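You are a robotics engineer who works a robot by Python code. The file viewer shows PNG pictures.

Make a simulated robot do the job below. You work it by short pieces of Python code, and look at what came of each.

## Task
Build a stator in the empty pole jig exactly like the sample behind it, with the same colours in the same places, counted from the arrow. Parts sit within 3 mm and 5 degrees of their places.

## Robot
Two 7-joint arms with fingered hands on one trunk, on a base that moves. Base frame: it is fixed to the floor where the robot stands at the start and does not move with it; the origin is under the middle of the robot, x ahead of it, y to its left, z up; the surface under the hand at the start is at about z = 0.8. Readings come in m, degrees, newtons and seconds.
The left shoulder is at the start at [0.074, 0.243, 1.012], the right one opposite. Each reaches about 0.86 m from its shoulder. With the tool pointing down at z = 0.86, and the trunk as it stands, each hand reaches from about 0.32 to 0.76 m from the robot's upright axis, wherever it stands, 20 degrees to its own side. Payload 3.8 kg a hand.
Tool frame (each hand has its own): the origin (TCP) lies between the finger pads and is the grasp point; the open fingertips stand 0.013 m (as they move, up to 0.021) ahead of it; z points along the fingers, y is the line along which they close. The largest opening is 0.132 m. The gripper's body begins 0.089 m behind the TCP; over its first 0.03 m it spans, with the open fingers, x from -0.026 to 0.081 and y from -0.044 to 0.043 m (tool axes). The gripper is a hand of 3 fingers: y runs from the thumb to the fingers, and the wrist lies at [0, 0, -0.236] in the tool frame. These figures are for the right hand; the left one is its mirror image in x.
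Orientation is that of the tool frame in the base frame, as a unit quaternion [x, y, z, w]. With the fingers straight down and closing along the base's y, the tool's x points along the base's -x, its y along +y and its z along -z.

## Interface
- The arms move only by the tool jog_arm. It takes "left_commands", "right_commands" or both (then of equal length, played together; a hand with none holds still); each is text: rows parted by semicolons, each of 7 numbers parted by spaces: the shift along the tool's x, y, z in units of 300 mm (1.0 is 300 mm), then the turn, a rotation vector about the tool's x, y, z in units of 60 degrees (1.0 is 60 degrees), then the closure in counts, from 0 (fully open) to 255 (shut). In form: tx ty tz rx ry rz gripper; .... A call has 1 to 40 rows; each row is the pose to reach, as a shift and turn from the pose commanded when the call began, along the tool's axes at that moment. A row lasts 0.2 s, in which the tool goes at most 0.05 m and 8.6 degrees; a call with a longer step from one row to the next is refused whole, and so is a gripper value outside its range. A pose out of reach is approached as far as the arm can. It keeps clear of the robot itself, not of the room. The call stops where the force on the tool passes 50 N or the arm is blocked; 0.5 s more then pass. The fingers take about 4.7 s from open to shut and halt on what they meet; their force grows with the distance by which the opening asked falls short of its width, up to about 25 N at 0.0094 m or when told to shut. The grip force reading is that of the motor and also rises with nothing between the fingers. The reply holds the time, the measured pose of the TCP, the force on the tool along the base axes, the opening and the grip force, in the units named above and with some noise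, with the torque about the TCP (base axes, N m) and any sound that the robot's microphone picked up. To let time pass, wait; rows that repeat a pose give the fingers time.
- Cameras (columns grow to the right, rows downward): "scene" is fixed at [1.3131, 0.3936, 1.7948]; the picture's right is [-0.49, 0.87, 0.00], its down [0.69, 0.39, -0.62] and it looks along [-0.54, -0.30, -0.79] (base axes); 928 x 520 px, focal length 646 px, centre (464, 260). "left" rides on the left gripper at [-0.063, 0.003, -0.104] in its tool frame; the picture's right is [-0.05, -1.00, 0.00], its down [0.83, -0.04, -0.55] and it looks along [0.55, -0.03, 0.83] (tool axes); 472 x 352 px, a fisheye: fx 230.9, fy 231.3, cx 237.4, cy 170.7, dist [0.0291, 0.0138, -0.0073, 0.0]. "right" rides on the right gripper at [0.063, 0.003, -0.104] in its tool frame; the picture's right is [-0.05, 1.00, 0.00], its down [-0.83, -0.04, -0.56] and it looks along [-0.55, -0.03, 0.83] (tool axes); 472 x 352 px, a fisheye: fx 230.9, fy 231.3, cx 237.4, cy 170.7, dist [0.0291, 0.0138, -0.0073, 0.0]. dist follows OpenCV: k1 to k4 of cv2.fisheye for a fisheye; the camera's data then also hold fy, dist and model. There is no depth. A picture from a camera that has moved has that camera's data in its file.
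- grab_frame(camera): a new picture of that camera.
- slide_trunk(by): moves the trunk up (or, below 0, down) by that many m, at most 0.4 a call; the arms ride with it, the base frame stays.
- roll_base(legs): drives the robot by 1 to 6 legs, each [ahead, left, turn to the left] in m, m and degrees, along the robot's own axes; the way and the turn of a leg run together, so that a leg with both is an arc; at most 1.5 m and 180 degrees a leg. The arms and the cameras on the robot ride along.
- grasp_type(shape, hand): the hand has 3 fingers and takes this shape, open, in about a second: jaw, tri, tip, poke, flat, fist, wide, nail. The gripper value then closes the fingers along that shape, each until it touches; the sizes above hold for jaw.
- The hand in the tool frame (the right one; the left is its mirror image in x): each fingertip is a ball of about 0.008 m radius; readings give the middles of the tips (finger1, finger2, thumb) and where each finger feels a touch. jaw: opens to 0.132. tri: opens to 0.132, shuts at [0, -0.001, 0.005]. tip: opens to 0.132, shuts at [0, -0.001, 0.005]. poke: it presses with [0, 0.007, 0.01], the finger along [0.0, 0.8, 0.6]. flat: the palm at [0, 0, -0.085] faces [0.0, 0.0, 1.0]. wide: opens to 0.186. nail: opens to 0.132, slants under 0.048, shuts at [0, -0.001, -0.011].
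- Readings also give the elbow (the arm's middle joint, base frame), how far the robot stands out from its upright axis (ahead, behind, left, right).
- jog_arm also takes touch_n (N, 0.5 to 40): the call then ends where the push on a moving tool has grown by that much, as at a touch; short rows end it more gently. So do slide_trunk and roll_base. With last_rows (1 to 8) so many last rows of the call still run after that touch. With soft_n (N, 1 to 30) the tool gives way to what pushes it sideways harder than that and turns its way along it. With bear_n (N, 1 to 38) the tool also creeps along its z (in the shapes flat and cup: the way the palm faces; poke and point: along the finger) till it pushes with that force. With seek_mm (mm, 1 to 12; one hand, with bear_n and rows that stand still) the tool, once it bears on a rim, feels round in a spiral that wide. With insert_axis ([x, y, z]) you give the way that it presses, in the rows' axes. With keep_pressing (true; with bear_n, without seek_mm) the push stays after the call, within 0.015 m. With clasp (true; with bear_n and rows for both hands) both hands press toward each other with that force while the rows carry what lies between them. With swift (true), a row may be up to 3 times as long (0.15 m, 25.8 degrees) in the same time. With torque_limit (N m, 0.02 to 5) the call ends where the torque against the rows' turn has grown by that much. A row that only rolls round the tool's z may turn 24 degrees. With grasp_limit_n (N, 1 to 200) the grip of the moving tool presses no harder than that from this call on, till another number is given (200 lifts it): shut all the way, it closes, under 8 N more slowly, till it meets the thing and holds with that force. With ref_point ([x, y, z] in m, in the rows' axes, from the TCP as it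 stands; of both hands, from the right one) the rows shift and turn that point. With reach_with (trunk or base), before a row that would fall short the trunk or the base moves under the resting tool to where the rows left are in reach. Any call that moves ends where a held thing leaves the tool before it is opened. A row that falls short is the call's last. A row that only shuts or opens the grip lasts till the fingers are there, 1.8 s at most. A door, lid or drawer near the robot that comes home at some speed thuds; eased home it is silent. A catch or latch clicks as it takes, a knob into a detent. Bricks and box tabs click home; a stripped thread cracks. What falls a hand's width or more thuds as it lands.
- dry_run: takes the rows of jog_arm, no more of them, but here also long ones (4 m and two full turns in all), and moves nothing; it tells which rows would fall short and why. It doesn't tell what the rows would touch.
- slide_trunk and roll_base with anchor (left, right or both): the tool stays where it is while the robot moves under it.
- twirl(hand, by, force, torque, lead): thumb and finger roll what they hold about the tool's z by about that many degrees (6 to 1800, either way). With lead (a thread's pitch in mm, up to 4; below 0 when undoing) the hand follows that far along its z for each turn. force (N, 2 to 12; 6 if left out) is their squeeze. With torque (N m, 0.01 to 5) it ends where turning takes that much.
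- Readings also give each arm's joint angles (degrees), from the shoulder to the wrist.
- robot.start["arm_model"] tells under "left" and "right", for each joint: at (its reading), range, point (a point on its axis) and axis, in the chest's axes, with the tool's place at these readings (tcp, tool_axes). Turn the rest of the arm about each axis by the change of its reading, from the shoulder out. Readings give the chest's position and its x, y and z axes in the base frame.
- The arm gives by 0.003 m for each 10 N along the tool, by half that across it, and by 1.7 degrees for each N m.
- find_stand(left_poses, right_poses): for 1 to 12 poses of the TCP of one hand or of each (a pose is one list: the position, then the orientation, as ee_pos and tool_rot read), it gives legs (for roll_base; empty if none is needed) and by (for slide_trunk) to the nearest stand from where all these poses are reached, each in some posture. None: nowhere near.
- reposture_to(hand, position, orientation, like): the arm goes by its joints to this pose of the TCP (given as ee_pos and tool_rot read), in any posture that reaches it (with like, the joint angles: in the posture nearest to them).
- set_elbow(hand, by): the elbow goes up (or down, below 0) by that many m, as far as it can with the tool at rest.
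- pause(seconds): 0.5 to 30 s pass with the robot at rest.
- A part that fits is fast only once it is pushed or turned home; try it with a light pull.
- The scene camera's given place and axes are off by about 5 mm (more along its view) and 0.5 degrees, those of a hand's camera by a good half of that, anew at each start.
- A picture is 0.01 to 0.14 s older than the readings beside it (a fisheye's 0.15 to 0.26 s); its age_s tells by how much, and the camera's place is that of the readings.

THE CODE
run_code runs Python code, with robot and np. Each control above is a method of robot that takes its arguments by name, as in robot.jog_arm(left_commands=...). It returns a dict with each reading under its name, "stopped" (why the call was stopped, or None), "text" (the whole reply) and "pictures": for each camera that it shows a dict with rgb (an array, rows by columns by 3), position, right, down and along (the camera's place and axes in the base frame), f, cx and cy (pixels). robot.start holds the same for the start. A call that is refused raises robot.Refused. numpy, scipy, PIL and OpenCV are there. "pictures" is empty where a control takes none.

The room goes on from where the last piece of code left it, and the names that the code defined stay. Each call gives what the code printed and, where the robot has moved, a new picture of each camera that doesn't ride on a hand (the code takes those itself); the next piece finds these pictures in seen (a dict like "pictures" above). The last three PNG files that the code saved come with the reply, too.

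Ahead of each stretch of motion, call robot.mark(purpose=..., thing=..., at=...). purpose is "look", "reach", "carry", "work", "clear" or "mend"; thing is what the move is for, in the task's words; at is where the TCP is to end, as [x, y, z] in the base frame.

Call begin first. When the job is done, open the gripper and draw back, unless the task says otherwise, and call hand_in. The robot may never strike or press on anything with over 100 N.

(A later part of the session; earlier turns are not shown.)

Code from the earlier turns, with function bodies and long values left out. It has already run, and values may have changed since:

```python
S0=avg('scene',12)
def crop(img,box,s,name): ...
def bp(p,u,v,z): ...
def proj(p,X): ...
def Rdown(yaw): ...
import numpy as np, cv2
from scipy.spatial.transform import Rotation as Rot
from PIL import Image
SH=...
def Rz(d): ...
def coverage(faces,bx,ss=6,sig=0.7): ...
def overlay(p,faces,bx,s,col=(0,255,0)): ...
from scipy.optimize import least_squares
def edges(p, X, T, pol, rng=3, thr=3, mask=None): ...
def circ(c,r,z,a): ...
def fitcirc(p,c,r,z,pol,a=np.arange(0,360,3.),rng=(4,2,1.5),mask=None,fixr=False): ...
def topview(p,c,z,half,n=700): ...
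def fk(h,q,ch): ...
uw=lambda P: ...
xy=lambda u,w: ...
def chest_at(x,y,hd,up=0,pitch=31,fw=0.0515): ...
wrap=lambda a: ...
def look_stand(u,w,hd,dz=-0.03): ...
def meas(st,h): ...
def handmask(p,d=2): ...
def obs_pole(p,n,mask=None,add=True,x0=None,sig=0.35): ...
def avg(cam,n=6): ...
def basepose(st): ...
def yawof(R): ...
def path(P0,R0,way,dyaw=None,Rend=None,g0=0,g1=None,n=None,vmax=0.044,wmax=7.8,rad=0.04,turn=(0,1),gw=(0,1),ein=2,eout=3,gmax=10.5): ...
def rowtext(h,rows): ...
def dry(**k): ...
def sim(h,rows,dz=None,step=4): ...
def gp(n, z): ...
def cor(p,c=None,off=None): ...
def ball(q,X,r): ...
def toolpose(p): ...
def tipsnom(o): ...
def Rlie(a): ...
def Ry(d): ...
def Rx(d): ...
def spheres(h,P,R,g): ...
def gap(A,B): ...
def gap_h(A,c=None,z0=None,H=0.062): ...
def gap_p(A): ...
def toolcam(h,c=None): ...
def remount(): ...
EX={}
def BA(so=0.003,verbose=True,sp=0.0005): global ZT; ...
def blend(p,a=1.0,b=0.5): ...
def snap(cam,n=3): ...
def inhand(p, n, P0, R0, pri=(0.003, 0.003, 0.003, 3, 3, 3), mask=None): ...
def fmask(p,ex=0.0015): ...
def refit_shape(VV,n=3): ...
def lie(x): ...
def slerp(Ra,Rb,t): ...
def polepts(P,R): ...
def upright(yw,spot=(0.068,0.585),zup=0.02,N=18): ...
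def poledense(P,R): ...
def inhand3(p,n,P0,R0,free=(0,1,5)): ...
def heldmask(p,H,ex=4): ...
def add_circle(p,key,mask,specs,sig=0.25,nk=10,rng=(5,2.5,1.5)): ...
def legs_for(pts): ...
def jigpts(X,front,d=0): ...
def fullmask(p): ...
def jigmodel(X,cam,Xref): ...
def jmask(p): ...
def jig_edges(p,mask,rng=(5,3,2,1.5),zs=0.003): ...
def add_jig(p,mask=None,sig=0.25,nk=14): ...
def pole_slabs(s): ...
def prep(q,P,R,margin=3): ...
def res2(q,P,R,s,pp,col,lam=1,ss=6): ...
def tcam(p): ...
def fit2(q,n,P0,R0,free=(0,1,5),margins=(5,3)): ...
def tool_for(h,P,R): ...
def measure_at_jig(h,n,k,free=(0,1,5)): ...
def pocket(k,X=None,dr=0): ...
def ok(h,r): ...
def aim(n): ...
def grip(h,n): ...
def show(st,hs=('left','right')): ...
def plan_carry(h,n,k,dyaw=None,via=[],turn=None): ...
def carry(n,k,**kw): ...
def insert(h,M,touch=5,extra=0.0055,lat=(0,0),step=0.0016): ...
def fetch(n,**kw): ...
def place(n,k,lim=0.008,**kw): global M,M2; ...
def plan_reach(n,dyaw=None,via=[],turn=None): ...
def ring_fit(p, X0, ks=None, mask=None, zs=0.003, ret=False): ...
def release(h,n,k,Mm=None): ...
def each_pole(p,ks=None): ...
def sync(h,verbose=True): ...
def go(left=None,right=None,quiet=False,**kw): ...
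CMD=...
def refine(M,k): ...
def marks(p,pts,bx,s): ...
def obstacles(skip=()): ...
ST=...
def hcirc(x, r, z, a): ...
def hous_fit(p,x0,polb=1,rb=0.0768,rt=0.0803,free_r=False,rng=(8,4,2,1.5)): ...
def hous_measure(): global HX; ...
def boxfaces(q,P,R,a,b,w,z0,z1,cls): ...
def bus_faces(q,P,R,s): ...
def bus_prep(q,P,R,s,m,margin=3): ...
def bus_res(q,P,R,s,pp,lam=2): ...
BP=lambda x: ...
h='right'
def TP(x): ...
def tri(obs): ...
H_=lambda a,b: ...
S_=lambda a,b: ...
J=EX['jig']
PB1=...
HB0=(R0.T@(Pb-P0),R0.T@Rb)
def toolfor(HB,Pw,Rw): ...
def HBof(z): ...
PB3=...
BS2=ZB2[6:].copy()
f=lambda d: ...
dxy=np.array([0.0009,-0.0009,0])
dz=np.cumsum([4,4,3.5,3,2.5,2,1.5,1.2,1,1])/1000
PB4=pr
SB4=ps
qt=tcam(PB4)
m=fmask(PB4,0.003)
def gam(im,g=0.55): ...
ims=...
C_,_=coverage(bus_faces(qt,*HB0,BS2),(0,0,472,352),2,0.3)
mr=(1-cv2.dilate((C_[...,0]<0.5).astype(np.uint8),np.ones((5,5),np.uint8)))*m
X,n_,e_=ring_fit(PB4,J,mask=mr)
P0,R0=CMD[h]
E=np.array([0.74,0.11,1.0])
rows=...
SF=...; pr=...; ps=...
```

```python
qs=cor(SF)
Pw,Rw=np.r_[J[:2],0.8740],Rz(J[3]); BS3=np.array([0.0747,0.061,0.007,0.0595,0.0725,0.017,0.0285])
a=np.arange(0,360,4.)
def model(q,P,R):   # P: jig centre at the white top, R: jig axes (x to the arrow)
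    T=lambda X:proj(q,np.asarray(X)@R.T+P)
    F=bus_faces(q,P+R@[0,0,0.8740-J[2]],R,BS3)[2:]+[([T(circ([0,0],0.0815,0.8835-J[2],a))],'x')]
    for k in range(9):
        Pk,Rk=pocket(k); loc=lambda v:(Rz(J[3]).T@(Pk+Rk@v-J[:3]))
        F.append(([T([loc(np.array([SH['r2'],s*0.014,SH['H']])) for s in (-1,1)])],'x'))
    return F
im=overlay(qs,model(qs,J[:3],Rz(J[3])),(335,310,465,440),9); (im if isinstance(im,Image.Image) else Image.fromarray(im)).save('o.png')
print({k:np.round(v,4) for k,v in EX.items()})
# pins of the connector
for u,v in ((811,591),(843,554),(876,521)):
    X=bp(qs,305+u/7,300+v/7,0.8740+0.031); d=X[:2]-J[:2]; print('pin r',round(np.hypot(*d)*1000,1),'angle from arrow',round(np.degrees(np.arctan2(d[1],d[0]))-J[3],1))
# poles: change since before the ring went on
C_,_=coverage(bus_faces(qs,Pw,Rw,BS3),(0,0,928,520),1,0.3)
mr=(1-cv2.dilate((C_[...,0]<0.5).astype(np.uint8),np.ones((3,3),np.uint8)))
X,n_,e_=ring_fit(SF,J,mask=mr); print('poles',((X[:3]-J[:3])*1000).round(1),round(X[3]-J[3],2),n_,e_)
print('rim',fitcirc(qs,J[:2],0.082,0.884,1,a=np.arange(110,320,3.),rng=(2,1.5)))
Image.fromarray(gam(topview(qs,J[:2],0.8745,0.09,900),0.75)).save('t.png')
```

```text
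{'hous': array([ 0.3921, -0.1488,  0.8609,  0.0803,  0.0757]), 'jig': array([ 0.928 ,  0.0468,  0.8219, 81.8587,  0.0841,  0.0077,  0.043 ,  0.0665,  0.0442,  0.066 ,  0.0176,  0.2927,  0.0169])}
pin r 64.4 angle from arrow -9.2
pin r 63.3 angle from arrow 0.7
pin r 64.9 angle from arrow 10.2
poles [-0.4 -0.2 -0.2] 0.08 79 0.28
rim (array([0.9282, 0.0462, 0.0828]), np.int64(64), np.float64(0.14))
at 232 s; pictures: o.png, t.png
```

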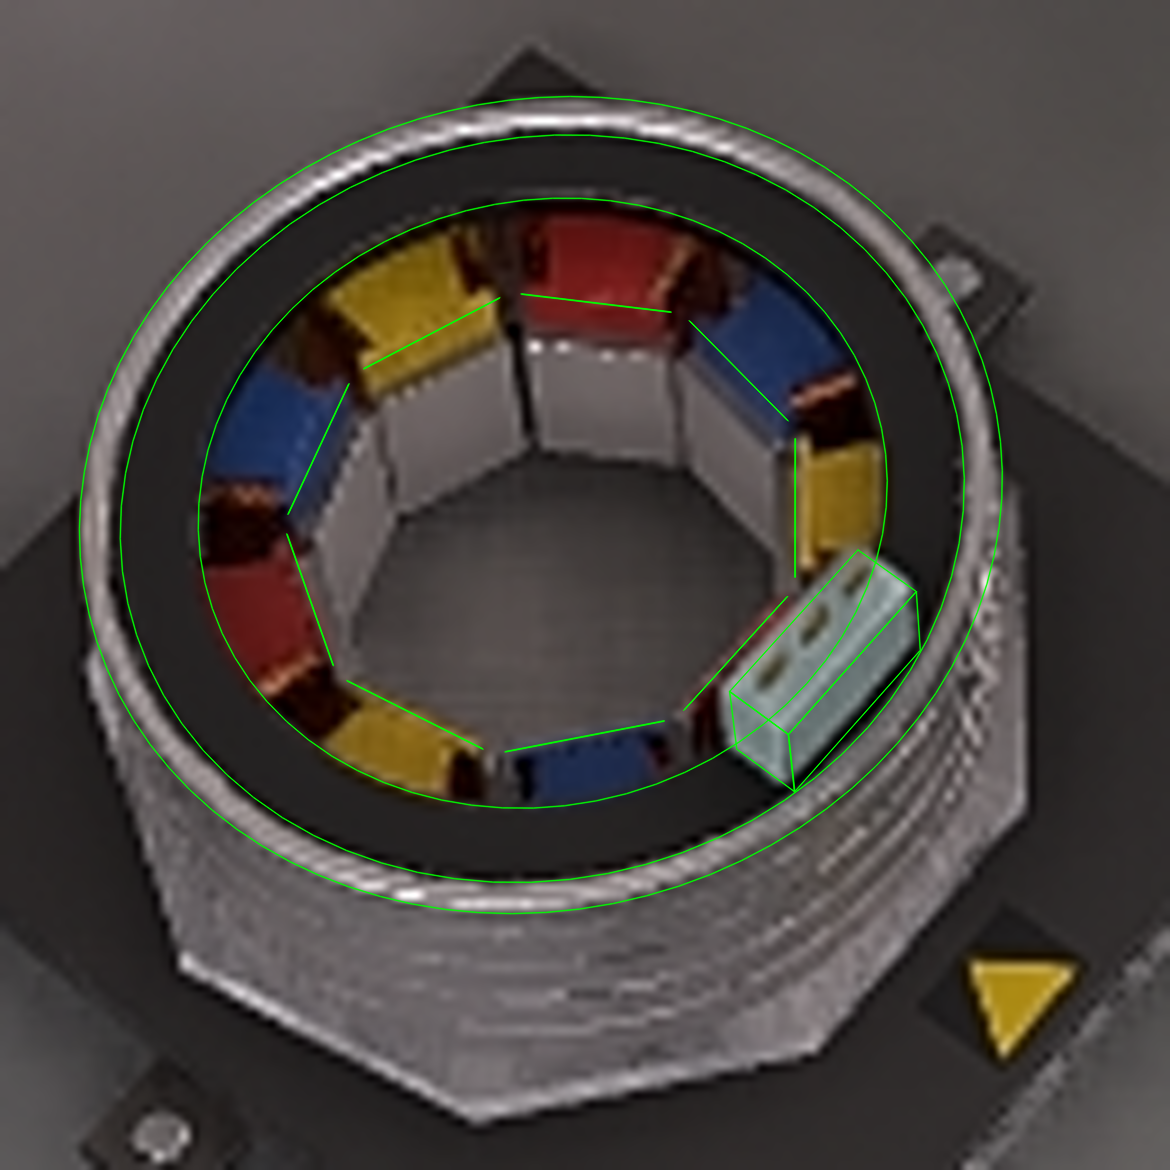

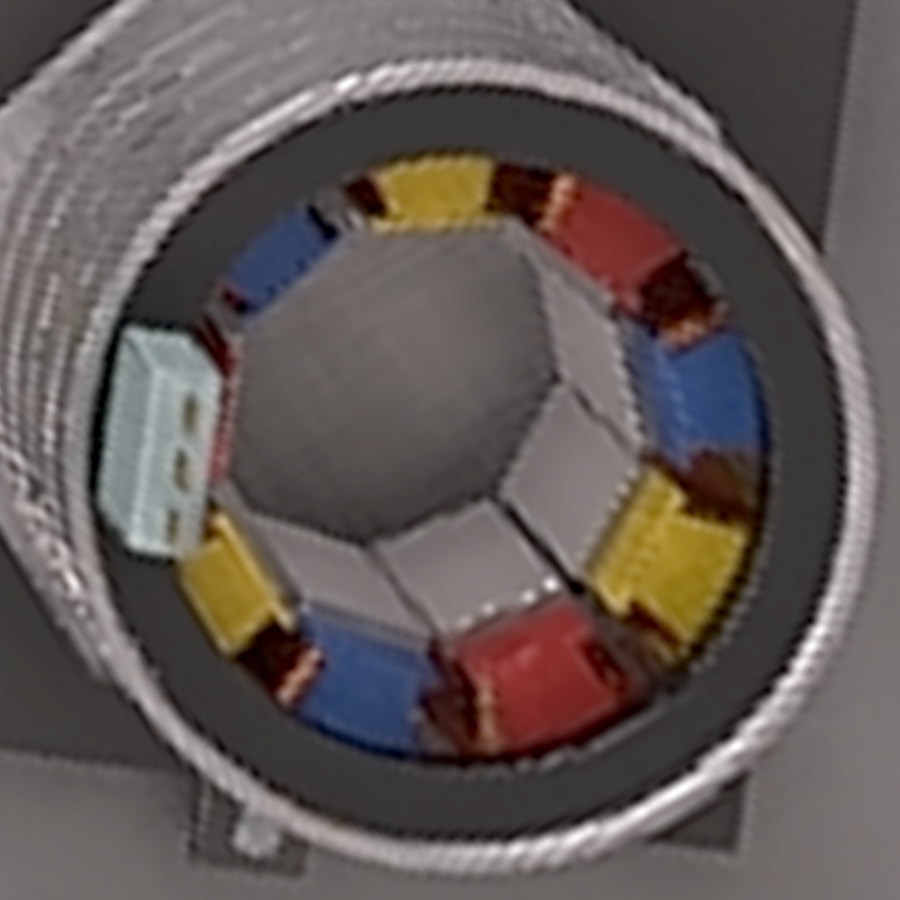

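```python
q0=cor(S0); qs=cor(SF)
# landmarks on the built jig (local axes), then the sample's pose from the same landmarks
Lc=lambda X:Rz(J[3]).T@(X-J[:3])
b=lambda u,v,z:Lc(bp(qs,305+u/7,300+v/7,z))
corners=[b(350,822,J[2]-0.002),b(583,942,J[2]-0.002),b(846,887,J[2]-0.002),b(1009,700,J[2]-0.002)]
print(np.round(corners,4),[round(np.degrees(np.arctan2(c[1],c[0])),1) for c in corners])
S=lambda u,v:[110+u/8,300+v/8]
uv=np.array([S(108,838),S(400,1030),S(745,992),S(993,757)])
caps=[Lc(pocket(k)[0]+pocket(k)[1]@[SH['r2'],0,SH['H']]) for k in (0,1,4,7,8)]
uvc=np.array([S(735,703),S(815,548),S(470,298),S(392,727),S(570,765)])
def SP(x): return x[:3],Rz(J[3])@Rot.from_rotvec(np.radians(x[3:])).as_matrix()
pts=np.array(corners+caps); U=np.vstack([uv,uvc])
x=least_squares(lambda x:(proj(q0,pts@SP(x)[1].T+SP(x)[0])-U).ravel(),[1.1,-0.22,0.86,0,15,0],x_scale=[1e-3]*3+[1]*3).x
for g in (4,2,1.5):
    rim=lambda x,aa:circ([0,0],0.0815,0.8835-J[2],aa)@SP(x)[1].T+SP(x)[0]; aa=np.arange(60,235,4.)
    e,n,okk=edges(q0,rim(x,aa),rim(x,aa+0.5),1,g)
    o=least_squares(lambda x:np.r_[(proj(q0,pts@SP(x)[1].T+SP(x)[0])-U).ravel(),0.5*((proj(q0,rim(x,aa))-e)*n).sum(1)[okk]],x,x_scale=[1e-3]*3+[1]*3); x=o.x
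print(x,np.abs(o.fun).max())
im=overlay(q0,model(q0,*SP(x)),(110,300,260,440),8); (im if isinstance(im,Image.Image) else Image.fromarray(im)).save('o.png')
Image.fromarray(np.vstack([S0['rgb'],SF['rgb']])).save('cmp.png')
```

```text
[[-0.014  -0.0897 -0.002 ]
 [ 0.0478 -0.0784 -0.002 ]
 [ 0.0864 -0.0317 -0.002 ]
 [ 0.0868  0.0273 -0.002 ]] [np.float64(-98.9), np.float64(-58.6), np.float64(-20.2), np.float64(17.5)]
[ 1.1102 -0.2253  0.9123  3.0121 32.7963 -0.5452] 0.8494268178797029
at 232 s; pictures: o.png, cmp.png
```

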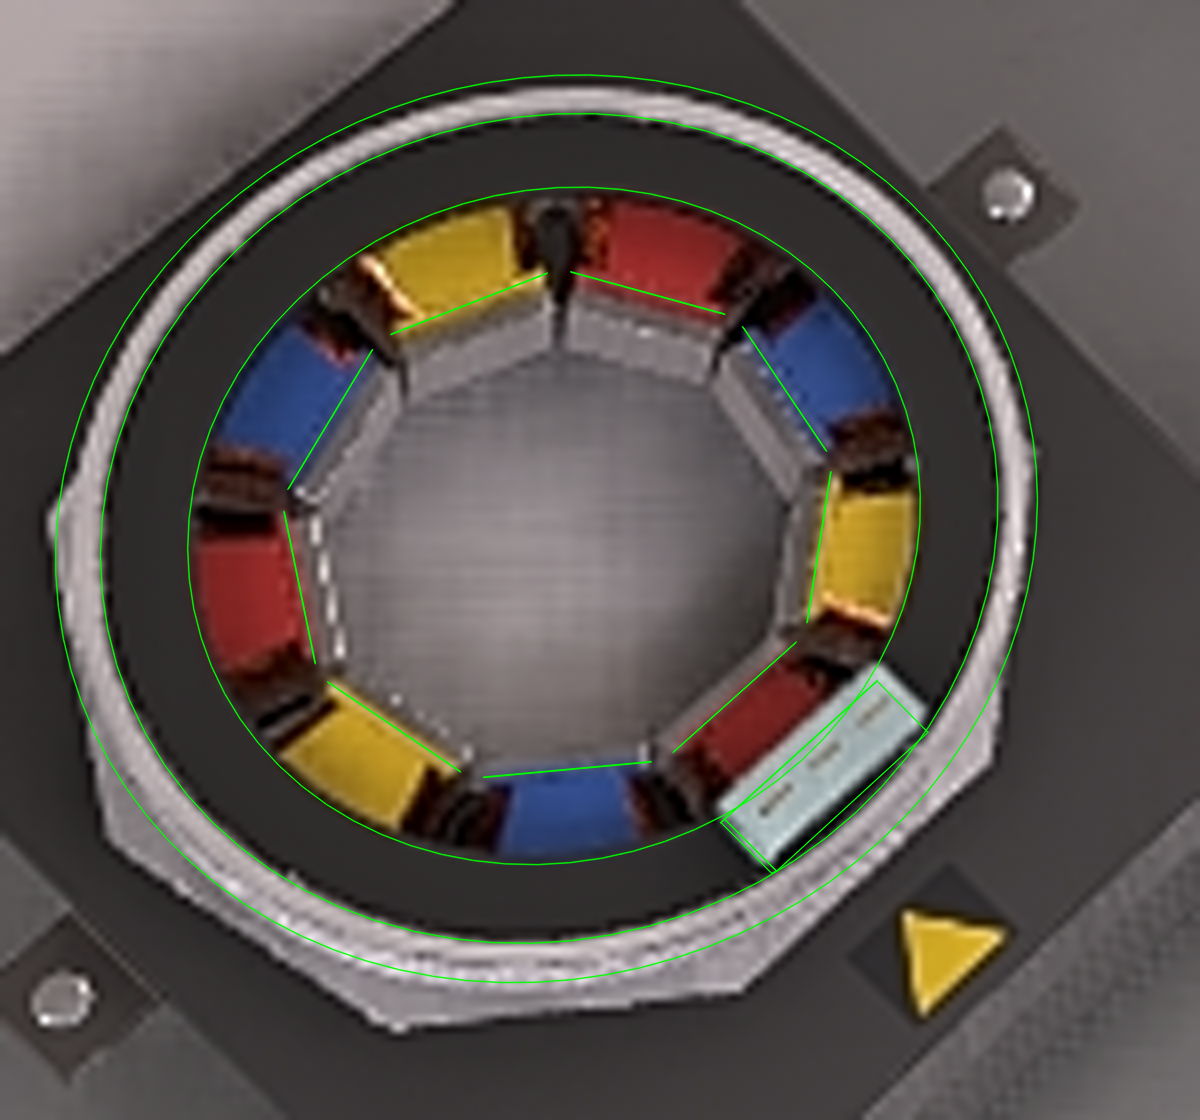

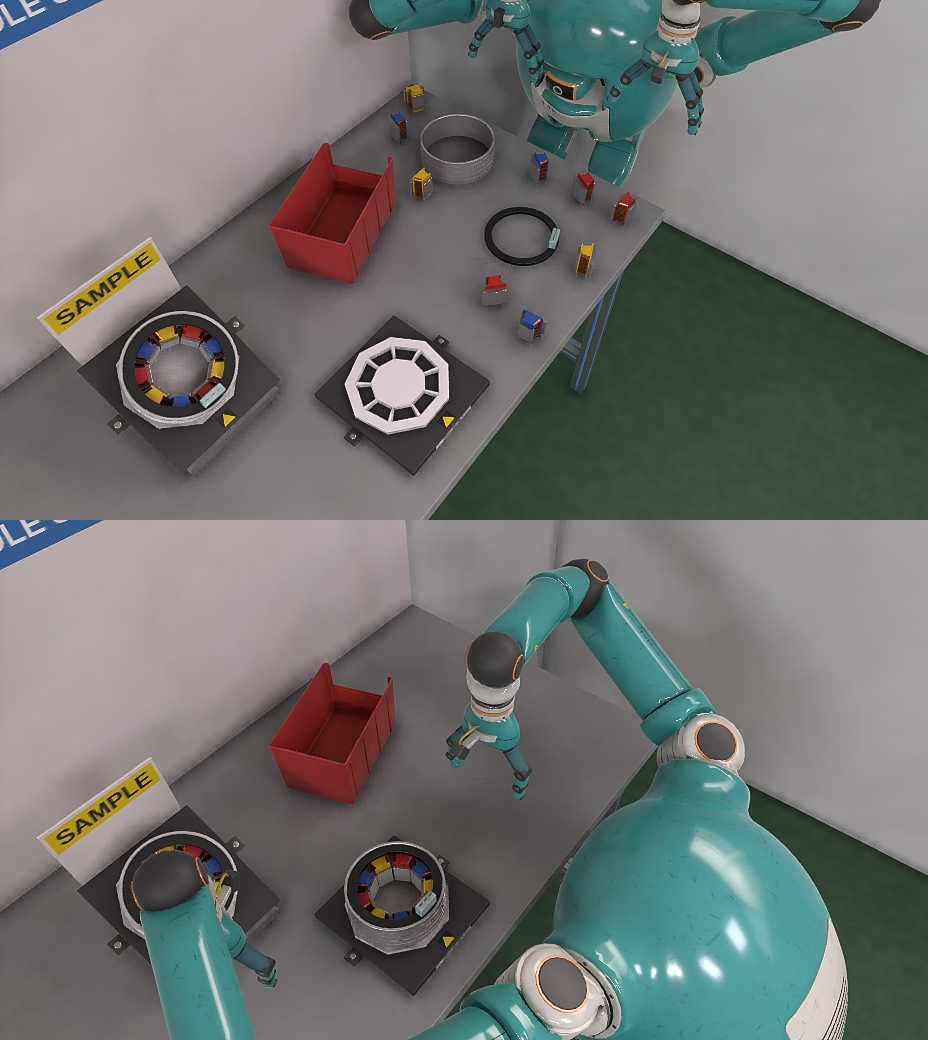

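Request:
hand_in()

```text
Handed in.
```

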